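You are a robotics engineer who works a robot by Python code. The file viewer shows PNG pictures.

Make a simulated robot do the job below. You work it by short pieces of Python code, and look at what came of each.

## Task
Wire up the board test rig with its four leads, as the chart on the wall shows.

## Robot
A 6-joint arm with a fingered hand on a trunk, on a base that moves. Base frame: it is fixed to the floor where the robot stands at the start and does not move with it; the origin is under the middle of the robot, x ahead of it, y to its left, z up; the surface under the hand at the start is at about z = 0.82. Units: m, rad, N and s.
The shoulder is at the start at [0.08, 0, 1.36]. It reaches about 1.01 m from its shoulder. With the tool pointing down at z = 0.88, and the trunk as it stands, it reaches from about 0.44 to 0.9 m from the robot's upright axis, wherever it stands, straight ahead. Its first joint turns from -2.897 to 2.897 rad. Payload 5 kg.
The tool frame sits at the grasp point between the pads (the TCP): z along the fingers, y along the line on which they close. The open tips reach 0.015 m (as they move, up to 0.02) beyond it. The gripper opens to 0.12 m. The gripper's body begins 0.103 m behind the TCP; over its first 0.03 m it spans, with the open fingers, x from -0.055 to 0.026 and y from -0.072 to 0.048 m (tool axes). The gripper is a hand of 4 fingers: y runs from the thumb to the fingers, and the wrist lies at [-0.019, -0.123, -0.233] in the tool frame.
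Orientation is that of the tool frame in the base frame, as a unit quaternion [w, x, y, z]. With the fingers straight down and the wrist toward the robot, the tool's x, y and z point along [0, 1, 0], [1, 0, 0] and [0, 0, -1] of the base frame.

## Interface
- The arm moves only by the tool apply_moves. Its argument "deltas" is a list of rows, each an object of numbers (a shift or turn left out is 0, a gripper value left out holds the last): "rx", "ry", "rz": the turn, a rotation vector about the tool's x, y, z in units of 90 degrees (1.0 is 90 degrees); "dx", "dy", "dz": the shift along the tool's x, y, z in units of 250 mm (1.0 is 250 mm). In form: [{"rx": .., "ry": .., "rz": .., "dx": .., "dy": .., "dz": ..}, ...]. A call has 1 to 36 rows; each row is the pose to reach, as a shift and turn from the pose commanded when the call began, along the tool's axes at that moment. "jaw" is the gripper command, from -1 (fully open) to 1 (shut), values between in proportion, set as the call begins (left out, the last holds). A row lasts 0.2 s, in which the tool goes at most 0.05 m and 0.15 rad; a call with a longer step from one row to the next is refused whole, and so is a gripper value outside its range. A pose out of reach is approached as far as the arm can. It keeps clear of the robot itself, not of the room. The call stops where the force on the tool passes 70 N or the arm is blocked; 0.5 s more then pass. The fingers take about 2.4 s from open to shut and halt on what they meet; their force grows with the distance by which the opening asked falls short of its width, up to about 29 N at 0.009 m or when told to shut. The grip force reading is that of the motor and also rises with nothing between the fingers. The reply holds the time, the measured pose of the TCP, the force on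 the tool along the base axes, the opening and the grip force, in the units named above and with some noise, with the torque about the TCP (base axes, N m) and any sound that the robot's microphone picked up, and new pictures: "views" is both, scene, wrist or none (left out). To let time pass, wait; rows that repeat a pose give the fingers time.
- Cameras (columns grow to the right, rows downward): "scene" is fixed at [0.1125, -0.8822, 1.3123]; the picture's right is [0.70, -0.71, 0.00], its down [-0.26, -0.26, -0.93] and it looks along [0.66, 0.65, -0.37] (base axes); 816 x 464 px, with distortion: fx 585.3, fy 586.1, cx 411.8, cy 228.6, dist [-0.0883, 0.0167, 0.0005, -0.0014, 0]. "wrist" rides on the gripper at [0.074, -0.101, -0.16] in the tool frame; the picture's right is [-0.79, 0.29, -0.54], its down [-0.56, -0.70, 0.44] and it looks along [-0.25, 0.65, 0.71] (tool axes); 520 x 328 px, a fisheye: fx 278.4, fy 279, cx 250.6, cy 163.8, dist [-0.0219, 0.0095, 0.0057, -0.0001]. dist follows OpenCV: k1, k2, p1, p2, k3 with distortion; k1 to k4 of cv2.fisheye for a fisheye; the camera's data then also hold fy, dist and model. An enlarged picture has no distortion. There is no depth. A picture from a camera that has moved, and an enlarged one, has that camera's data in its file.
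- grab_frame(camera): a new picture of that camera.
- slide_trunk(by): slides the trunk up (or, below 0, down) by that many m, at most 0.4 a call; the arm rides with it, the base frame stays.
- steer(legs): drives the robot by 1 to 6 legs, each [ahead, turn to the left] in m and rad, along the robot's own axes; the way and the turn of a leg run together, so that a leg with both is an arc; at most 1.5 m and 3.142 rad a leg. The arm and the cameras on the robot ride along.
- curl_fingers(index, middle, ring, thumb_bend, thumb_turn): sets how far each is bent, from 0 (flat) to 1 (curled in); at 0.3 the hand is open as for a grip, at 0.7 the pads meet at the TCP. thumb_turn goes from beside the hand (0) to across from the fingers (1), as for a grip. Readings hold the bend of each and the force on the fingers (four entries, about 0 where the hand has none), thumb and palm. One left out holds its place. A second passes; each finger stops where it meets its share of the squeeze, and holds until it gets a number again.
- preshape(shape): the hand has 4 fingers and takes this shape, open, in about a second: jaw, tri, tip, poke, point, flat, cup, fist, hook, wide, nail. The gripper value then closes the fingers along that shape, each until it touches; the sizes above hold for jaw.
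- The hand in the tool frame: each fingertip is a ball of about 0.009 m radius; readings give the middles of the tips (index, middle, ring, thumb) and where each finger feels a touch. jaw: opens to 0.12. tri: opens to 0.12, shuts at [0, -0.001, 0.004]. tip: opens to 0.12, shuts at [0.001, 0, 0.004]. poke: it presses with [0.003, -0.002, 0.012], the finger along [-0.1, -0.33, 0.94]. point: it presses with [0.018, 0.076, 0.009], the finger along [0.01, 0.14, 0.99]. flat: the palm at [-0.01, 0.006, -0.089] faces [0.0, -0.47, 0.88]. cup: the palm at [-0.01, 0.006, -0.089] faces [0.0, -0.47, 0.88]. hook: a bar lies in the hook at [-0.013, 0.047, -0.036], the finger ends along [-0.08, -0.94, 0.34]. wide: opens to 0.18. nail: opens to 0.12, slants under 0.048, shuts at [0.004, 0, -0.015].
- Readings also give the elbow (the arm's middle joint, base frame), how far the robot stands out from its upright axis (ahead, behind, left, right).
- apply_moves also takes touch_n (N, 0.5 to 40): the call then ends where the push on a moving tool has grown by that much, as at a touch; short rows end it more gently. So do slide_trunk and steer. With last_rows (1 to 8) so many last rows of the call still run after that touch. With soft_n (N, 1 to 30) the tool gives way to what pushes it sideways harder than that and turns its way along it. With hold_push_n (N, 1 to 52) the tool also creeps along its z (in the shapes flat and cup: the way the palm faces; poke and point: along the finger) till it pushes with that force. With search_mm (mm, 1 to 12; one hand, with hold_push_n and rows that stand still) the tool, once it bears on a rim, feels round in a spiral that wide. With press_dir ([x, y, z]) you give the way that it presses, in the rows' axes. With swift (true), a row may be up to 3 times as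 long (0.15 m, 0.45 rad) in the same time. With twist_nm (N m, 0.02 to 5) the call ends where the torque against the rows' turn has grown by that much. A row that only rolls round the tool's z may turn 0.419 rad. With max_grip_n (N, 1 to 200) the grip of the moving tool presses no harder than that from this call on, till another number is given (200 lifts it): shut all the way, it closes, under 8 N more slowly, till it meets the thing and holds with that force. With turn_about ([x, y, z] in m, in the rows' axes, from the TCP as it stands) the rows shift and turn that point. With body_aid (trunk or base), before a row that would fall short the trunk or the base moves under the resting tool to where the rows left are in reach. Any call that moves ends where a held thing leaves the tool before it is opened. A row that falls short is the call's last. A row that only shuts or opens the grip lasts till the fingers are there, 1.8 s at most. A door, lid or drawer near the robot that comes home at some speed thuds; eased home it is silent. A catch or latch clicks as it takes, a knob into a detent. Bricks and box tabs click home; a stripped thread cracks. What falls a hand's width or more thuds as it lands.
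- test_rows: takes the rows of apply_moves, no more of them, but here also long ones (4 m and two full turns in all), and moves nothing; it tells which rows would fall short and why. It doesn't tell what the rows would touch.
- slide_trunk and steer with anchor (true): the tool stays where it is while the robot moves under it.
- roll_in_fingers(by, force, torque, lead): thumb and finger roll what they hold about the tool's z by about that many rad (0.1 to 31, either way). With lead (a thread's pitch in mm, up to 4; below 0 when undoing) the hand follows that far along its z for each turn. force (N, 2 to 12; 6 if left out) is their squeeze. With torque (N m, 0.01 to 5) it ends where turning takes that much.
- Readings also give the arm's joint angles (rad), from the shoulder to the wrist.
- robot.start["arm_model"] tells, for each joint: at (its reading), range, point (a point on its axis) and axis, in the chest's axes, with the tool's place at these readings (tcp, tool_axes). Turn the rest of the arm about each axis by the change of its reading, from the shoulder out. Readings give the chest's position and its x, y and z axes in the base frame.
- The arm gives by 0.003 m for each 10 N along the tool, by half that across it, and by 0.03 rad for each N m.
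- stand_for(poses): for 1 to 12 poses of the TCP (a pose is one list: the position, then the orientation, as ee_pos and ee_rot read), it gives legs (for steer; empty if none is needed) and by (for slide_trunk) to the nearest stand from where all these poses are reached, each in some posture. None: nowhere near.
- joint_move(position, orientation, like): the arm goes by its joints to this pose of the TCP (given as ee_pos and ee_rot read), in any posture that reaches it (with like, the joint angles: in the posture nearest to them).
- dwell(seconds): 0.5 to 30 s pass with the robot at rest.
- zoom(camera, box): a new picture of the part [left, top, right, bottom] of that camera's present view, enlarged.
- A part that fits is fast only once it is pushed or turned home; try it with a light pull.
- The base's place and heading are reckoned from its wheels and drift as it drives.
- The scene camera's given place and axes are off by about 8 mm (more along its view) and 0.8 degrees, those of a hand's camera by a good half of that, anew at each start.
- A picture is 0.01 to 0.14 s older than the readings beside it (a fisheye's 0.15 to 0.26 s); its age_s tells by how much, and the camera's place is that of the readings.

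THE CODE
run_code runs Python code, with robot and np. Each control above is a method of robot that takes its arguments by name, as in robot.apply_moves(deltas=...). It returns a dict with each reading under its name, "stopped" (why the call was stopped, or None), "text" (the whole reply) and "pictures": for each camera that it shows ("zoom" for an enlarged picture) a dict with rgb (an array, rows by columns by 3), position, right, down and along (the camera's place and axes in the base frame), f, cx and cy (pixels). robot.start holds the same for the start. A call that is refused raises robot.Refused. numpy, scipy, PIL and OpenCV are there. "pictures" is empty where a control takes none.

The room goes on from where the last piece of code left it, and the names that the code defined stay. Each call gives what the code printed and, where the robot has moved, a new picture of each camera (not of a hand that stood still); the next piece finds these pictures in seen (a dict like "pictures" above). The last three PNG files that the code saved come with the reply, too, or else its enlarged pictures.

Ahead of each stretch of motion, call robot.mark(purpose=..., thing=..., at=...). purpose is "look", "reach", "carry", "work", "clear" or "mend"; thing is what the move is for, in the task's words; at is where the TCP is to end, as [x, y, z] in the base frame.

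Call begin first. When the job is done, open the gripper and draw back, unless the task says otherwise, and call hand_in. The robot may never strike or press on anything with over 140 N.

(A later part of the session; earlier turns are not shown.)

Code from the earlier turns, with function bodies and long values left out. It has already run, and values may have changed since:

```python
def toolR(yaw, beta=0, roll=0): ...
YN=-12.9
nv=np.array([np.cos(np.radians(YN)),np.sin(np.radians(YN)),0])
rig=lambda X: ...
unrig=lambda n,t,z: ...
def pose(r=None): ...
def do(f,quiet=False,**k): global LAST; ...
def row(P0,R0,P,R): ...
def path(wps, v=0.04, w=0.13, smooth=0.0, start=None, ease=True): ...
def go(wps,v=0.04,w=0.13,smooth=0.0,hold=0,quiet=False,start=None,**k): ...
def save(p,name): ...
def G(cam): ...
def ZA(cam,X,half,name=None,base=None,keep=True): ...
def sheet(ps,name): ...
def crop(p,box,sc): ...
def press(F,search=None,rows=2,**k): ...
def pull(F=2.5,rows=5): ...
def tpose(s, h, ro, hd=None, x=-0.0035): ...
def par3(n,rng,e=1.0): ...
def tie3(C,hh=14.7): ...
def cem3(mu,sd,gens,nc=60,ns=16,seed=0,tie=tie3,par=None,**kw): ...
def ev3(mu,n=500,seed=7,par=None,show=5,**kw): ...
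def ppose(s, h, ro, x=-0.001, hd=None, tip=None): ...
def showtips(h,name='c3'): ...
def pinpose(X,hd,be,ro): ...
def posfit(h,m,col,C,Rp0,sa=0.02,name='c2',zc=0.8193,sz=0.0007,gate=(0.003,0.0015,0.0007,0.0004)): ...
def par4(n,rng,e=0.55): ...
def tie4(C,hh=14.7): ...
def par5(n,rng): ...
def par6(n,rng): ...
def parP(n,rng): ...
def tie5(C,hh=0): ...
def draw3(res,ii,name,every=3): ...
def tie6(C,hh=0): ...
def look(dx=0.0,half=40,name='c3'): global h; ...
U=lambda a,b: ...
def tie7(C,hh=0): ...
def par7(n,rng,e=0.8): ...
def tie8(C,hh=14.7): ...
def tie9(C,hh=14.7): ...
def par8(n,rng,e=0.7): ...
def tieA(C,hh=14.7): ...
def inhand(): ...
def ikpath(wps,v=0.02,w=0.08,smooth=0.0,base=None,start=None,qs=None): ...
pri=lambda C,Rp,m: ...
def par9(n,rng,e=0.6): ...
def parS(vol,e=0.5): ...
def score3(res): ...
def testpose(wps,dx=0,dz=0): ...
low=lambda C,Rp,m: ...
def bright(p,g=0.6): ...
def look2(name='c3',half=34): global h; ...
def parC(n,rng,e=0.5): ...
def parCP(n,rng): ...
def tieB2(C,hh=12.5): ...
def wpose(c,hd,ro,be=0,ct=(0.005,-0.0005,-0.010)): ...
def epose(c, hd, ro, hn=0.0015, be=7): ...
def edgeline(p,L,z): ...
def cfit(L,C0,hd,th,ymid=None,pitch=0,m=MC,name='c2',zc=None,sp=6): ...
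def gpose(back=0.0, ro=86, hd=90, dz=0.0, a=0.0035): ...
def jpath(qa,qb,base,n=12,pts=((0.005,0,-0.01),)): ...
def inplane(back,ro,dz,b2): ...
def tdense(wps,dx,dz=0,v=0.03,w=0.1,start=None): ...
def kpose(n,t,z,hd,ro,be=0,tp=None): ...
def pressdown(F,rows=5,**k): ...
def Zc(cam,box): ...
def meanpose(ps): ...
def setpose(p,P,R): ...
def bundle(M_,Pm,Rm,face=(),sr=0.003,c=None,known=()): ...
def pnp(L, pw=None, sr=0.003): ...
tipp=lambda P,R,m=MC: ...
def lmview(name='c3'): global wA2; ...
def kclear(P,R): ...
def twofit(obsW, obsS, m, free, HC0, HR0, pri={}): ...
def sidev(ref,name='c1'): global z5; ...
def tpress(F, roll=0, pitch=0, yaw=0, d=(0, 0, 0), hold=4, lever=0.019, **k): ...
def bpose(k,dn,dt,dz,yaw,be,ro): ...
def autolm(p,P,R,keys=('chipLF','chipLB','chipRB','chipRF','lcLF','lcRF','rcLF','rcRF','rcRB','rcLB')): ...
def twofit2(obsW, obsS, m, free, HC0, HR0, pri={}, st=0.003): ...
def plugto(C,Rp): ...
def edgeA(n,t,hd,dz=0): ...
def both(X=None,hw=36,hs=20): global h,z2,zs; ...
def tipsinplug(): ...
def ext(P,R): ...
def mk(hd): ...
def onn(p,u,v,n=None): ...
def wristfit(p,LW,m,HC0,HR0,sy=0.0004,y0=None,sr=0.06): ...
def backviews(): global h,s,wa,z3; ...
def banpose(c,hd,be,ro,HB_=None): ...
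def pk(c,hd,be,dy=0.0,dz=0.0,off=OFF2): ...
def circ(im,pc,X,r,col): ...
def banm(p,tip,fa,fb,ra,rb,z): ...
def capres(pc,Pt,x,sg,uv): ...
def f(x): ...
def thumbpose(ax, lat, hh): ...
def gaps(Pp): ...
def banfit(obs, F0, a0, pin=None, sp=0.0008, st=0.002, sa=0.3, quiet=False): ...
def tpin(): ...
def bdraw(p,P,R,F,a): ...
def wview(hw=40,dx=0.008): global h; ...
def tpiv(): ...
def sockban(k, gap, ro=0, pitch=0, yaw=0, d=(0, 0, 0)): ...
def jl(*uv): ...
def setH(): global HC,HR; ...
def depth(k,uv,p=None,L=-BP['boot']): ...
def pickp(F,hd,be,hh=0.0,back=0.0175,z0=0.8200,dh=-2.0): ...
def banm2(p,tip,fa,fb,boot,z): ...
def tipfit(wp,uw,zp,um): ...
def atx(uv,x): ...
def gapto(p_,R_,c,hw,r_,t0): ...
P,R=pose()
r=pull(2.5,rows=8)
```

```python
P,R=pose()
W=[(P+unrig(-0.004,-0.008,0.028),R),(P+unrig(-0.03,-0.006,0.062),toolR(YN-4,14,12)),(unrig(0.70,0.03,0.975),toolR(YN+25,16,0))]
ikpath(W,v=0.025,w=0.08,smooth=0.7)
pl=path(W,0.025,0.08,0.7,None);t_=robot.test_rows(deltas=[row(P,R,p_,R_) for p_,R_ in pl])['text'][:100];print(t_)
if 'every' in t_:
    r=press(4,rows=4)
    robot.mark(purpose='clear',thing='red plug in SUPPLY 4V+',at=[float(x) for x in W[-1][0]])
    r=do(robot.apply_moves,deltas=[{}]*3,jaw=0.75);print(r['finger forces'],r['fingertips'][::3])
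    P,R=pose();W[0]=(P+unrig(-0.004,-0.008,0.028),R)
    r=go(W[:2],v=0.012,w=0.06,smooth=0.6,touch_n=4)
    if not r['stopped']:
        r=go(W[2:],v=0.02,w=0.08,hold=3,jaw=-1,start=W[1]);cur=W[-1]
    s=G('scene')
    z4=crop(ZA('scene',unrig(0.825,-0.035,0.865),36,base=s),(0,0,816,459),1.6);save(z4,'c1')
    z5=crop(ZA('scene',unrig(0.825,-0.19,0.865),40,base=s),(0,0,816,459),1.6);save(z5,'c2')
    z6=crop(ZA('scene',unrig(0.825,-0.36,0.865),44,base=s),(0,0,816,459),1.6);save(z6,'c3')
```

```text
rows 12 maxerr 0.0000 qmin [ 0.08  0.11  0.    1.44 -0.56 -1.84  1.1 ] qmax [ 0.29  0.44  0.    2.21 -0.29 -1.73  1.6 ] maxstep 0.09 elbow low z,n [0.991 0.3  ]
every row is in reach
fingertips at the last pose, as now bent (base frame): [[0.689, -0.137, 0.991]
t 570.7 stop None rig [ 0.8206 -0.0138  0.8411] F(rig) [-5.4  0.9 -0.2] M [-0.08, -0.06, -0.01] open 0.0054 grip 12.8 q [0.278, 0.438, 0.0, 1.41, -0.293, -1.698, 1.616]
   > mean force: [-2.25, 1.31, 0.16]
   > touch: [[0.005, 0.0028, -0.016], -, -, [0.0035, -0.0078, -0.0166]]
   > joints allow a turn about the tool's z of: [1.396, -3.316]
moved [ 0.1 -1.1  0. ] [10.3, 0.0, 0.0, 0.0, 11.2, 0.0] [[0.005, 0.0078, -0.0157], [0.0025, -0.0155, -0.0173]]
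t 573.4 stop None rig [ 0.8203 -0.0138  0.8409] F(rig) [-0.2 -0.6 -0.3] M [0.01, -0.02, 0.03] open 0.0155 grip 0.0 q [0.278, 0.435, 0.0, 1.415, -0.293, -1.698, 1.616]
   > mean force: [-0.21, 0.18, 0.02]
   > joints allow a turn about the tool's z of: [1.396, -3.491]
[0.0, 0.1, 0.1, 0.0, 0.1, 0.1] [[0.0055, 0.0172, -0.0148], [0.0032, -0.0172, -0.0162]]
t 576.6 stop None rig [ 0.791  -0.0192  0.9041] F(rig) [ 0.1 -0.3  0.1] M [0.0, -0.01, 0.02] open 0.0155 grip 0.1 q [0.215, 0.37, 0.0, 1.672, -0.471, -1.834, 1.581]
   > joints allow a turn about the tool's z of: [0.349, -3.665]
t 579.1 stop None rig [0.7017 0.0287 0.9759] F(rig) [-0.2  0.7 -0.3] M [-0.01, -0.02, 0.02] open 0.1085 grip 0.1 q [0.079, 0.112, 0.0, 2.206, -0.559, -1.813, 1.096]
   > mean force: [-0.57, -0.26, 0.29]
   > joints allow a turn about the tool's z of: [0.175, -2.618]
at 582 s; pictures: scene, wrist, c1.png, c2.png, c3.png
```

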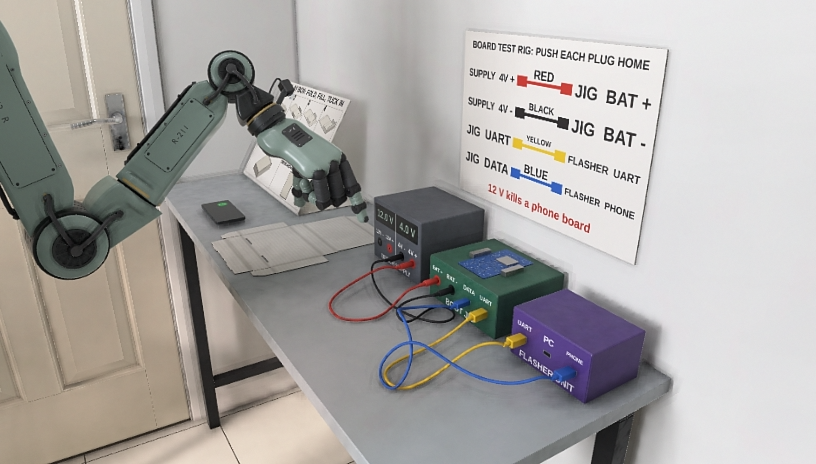

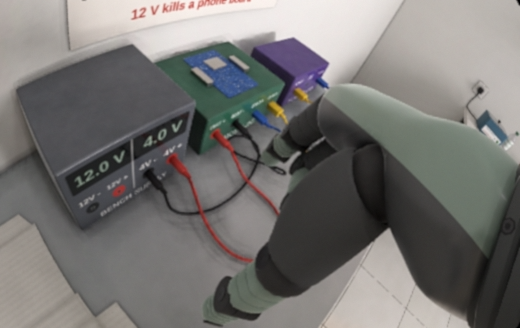

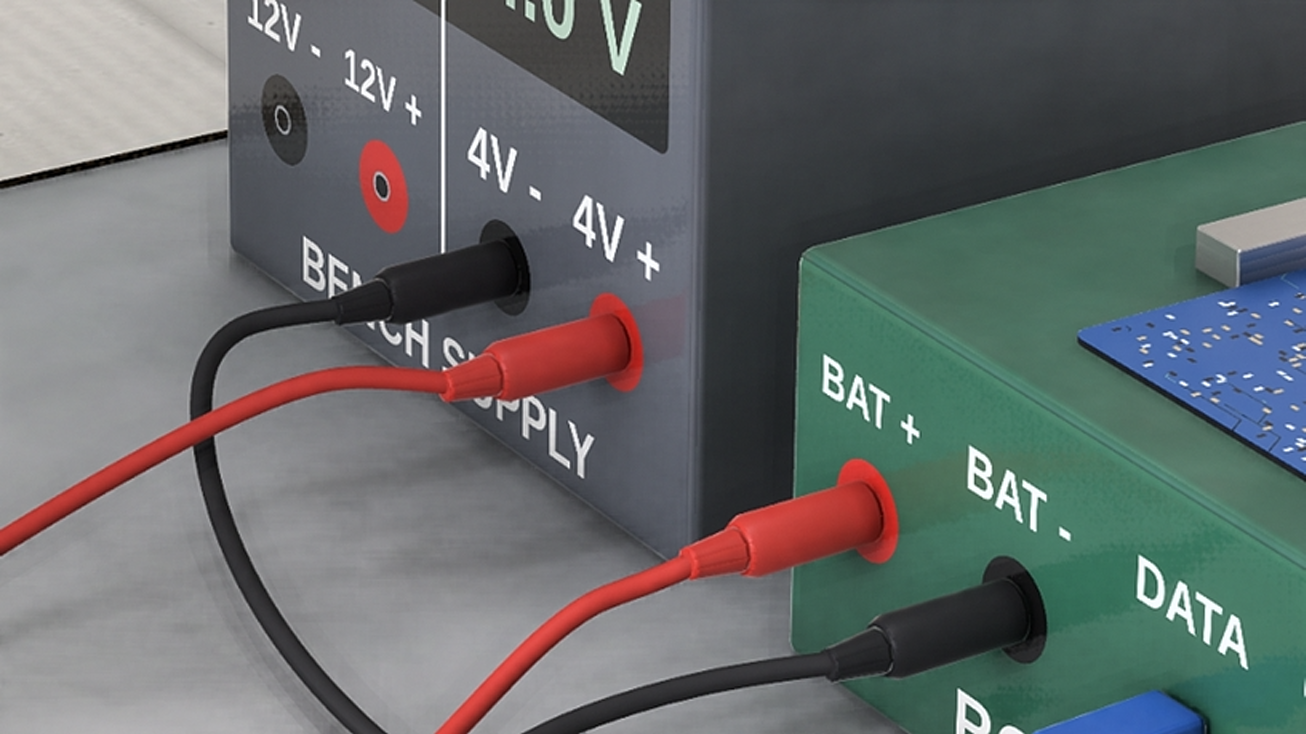

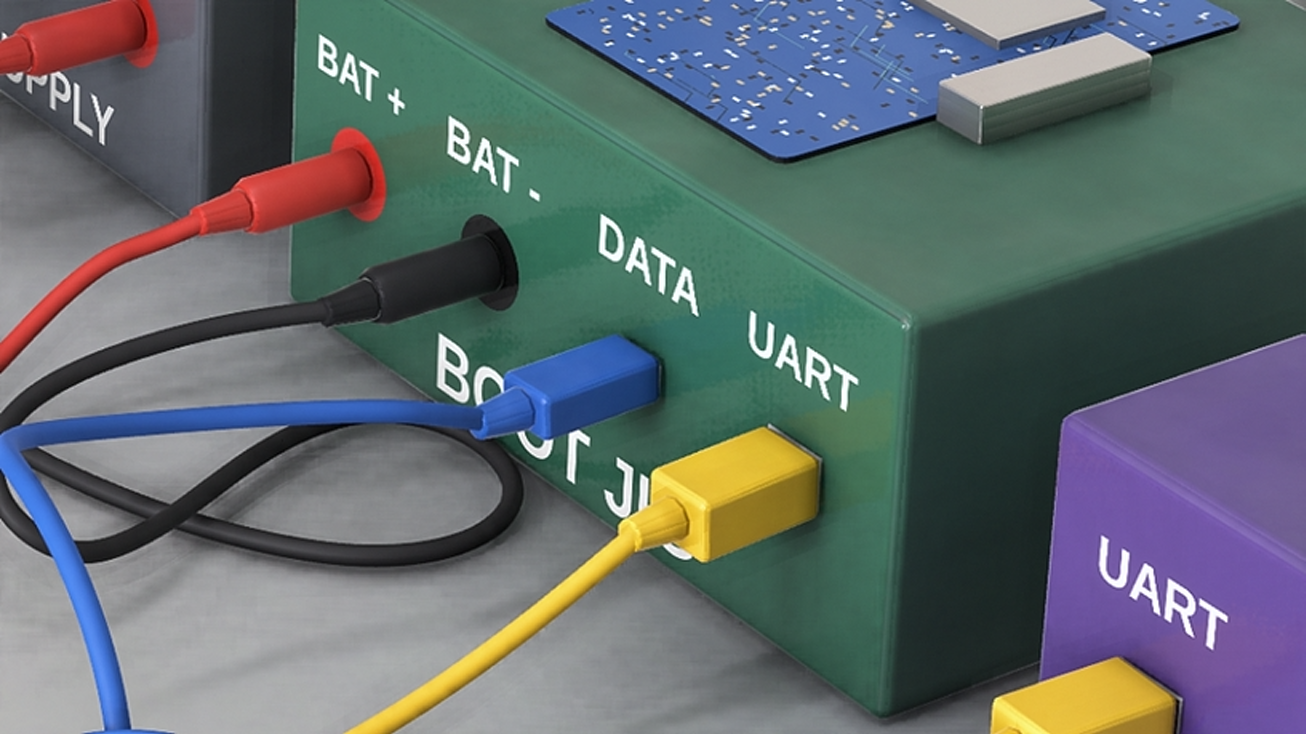

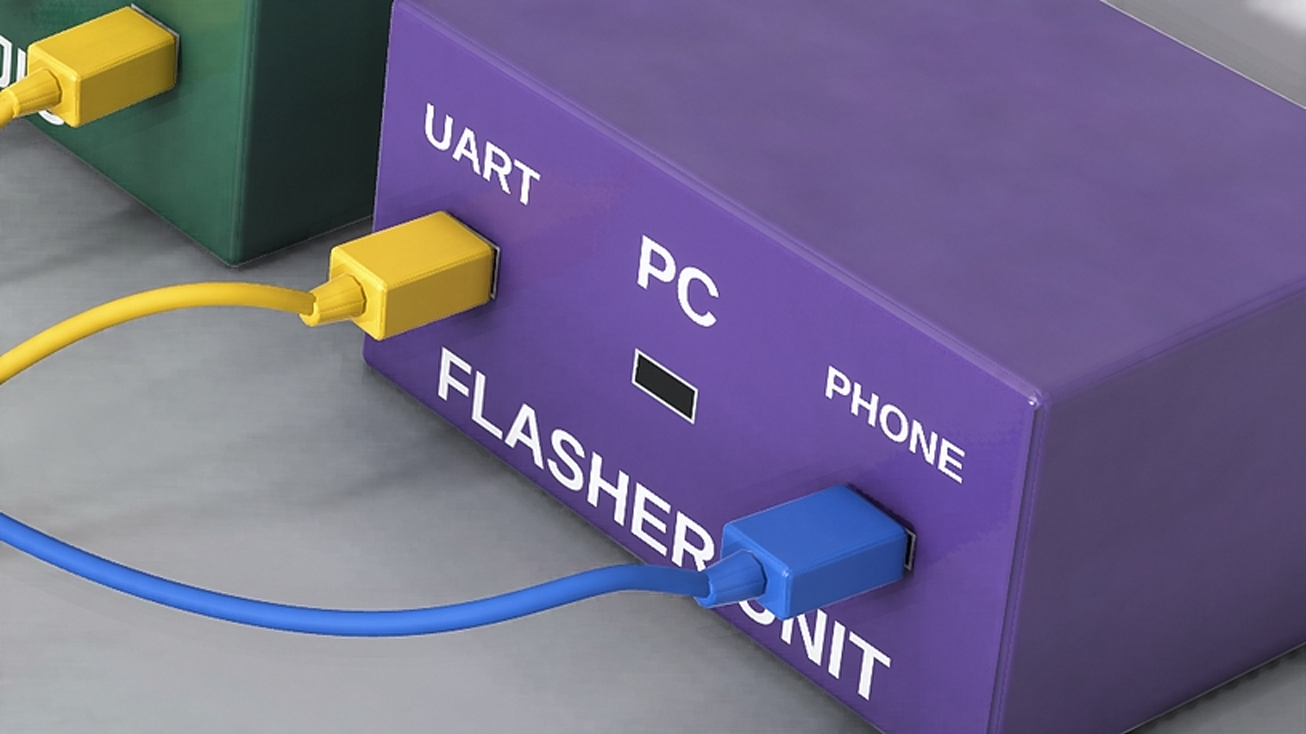

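```python
for k,uv in (('s4m',(336,310)),('s4p',(446,386)),('batp',(688,563)),('batm',(830,664))): depth(k,uv,z4)
s0=robot.start['pictures']['scene']
sheet([s0,s],'c1')
zc=crop(Zc('scene',[450,20,690,270]),(0,0,816,816),1.3);save(zc,'c2')
a_=crop(s0,(150,60,400,290),2.6);b_=crop(s,(150,60,400,290),2.6);sheet([a_,b_],'c3')
```

```text
gap -0.4 mm, boot off axis (as height) -0.1 mm
gap -0.8 mm, boot off axis (as height) -0.1 mm
gap -0.1 mm, boot off axis (as height) -0.3 mm
gap 0.1 mm, boot off axis (as height) -0.1 mm
at 584 s; pictures: c1.png, c2.png, c3.png
```

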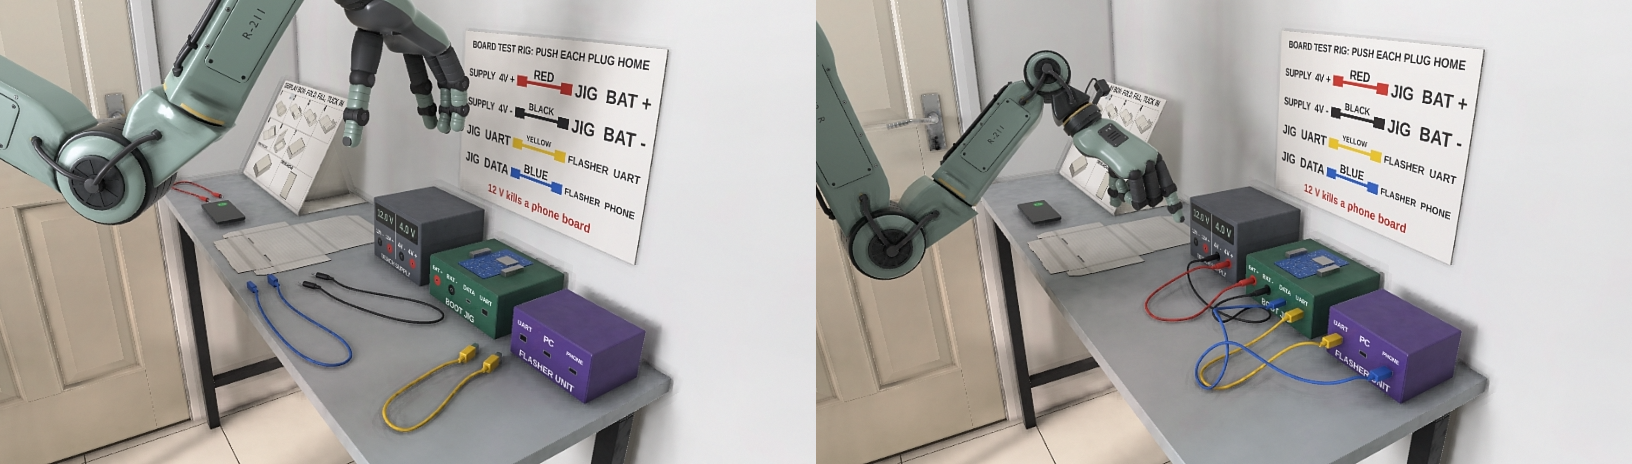

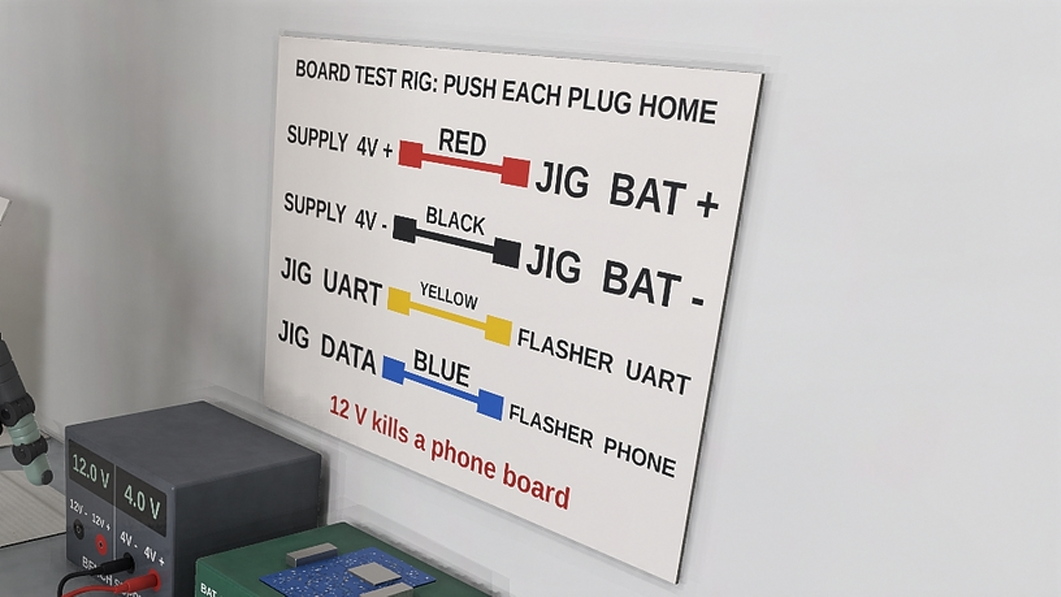

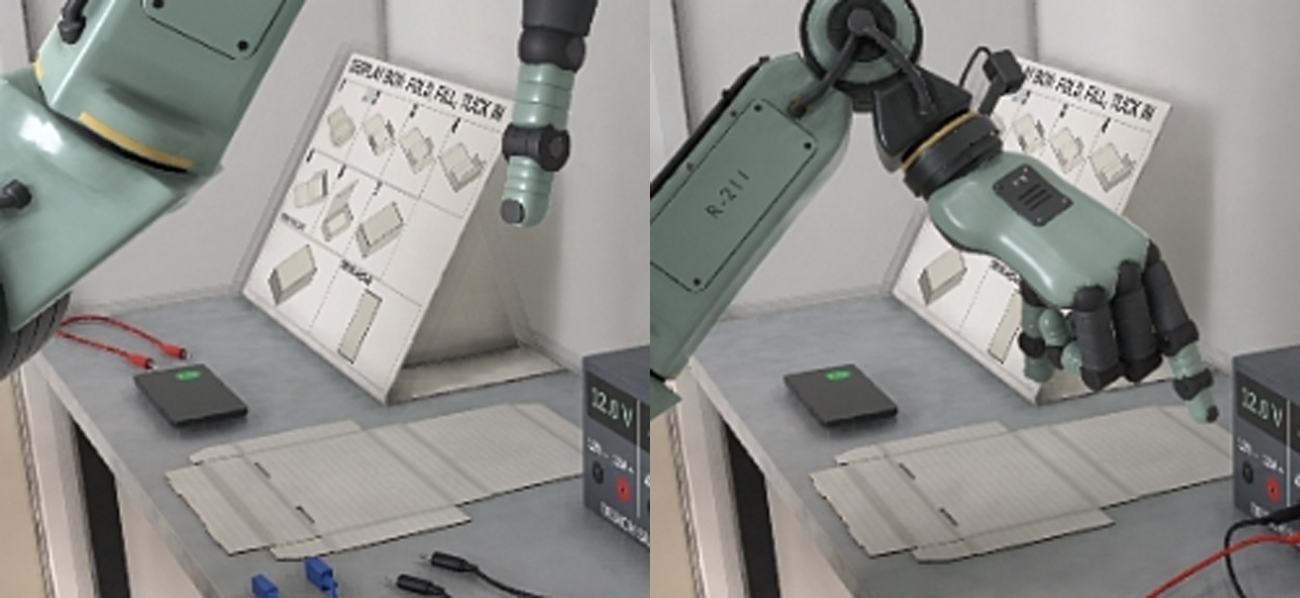

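Request:
hand_in()

```text
Handed in.
```

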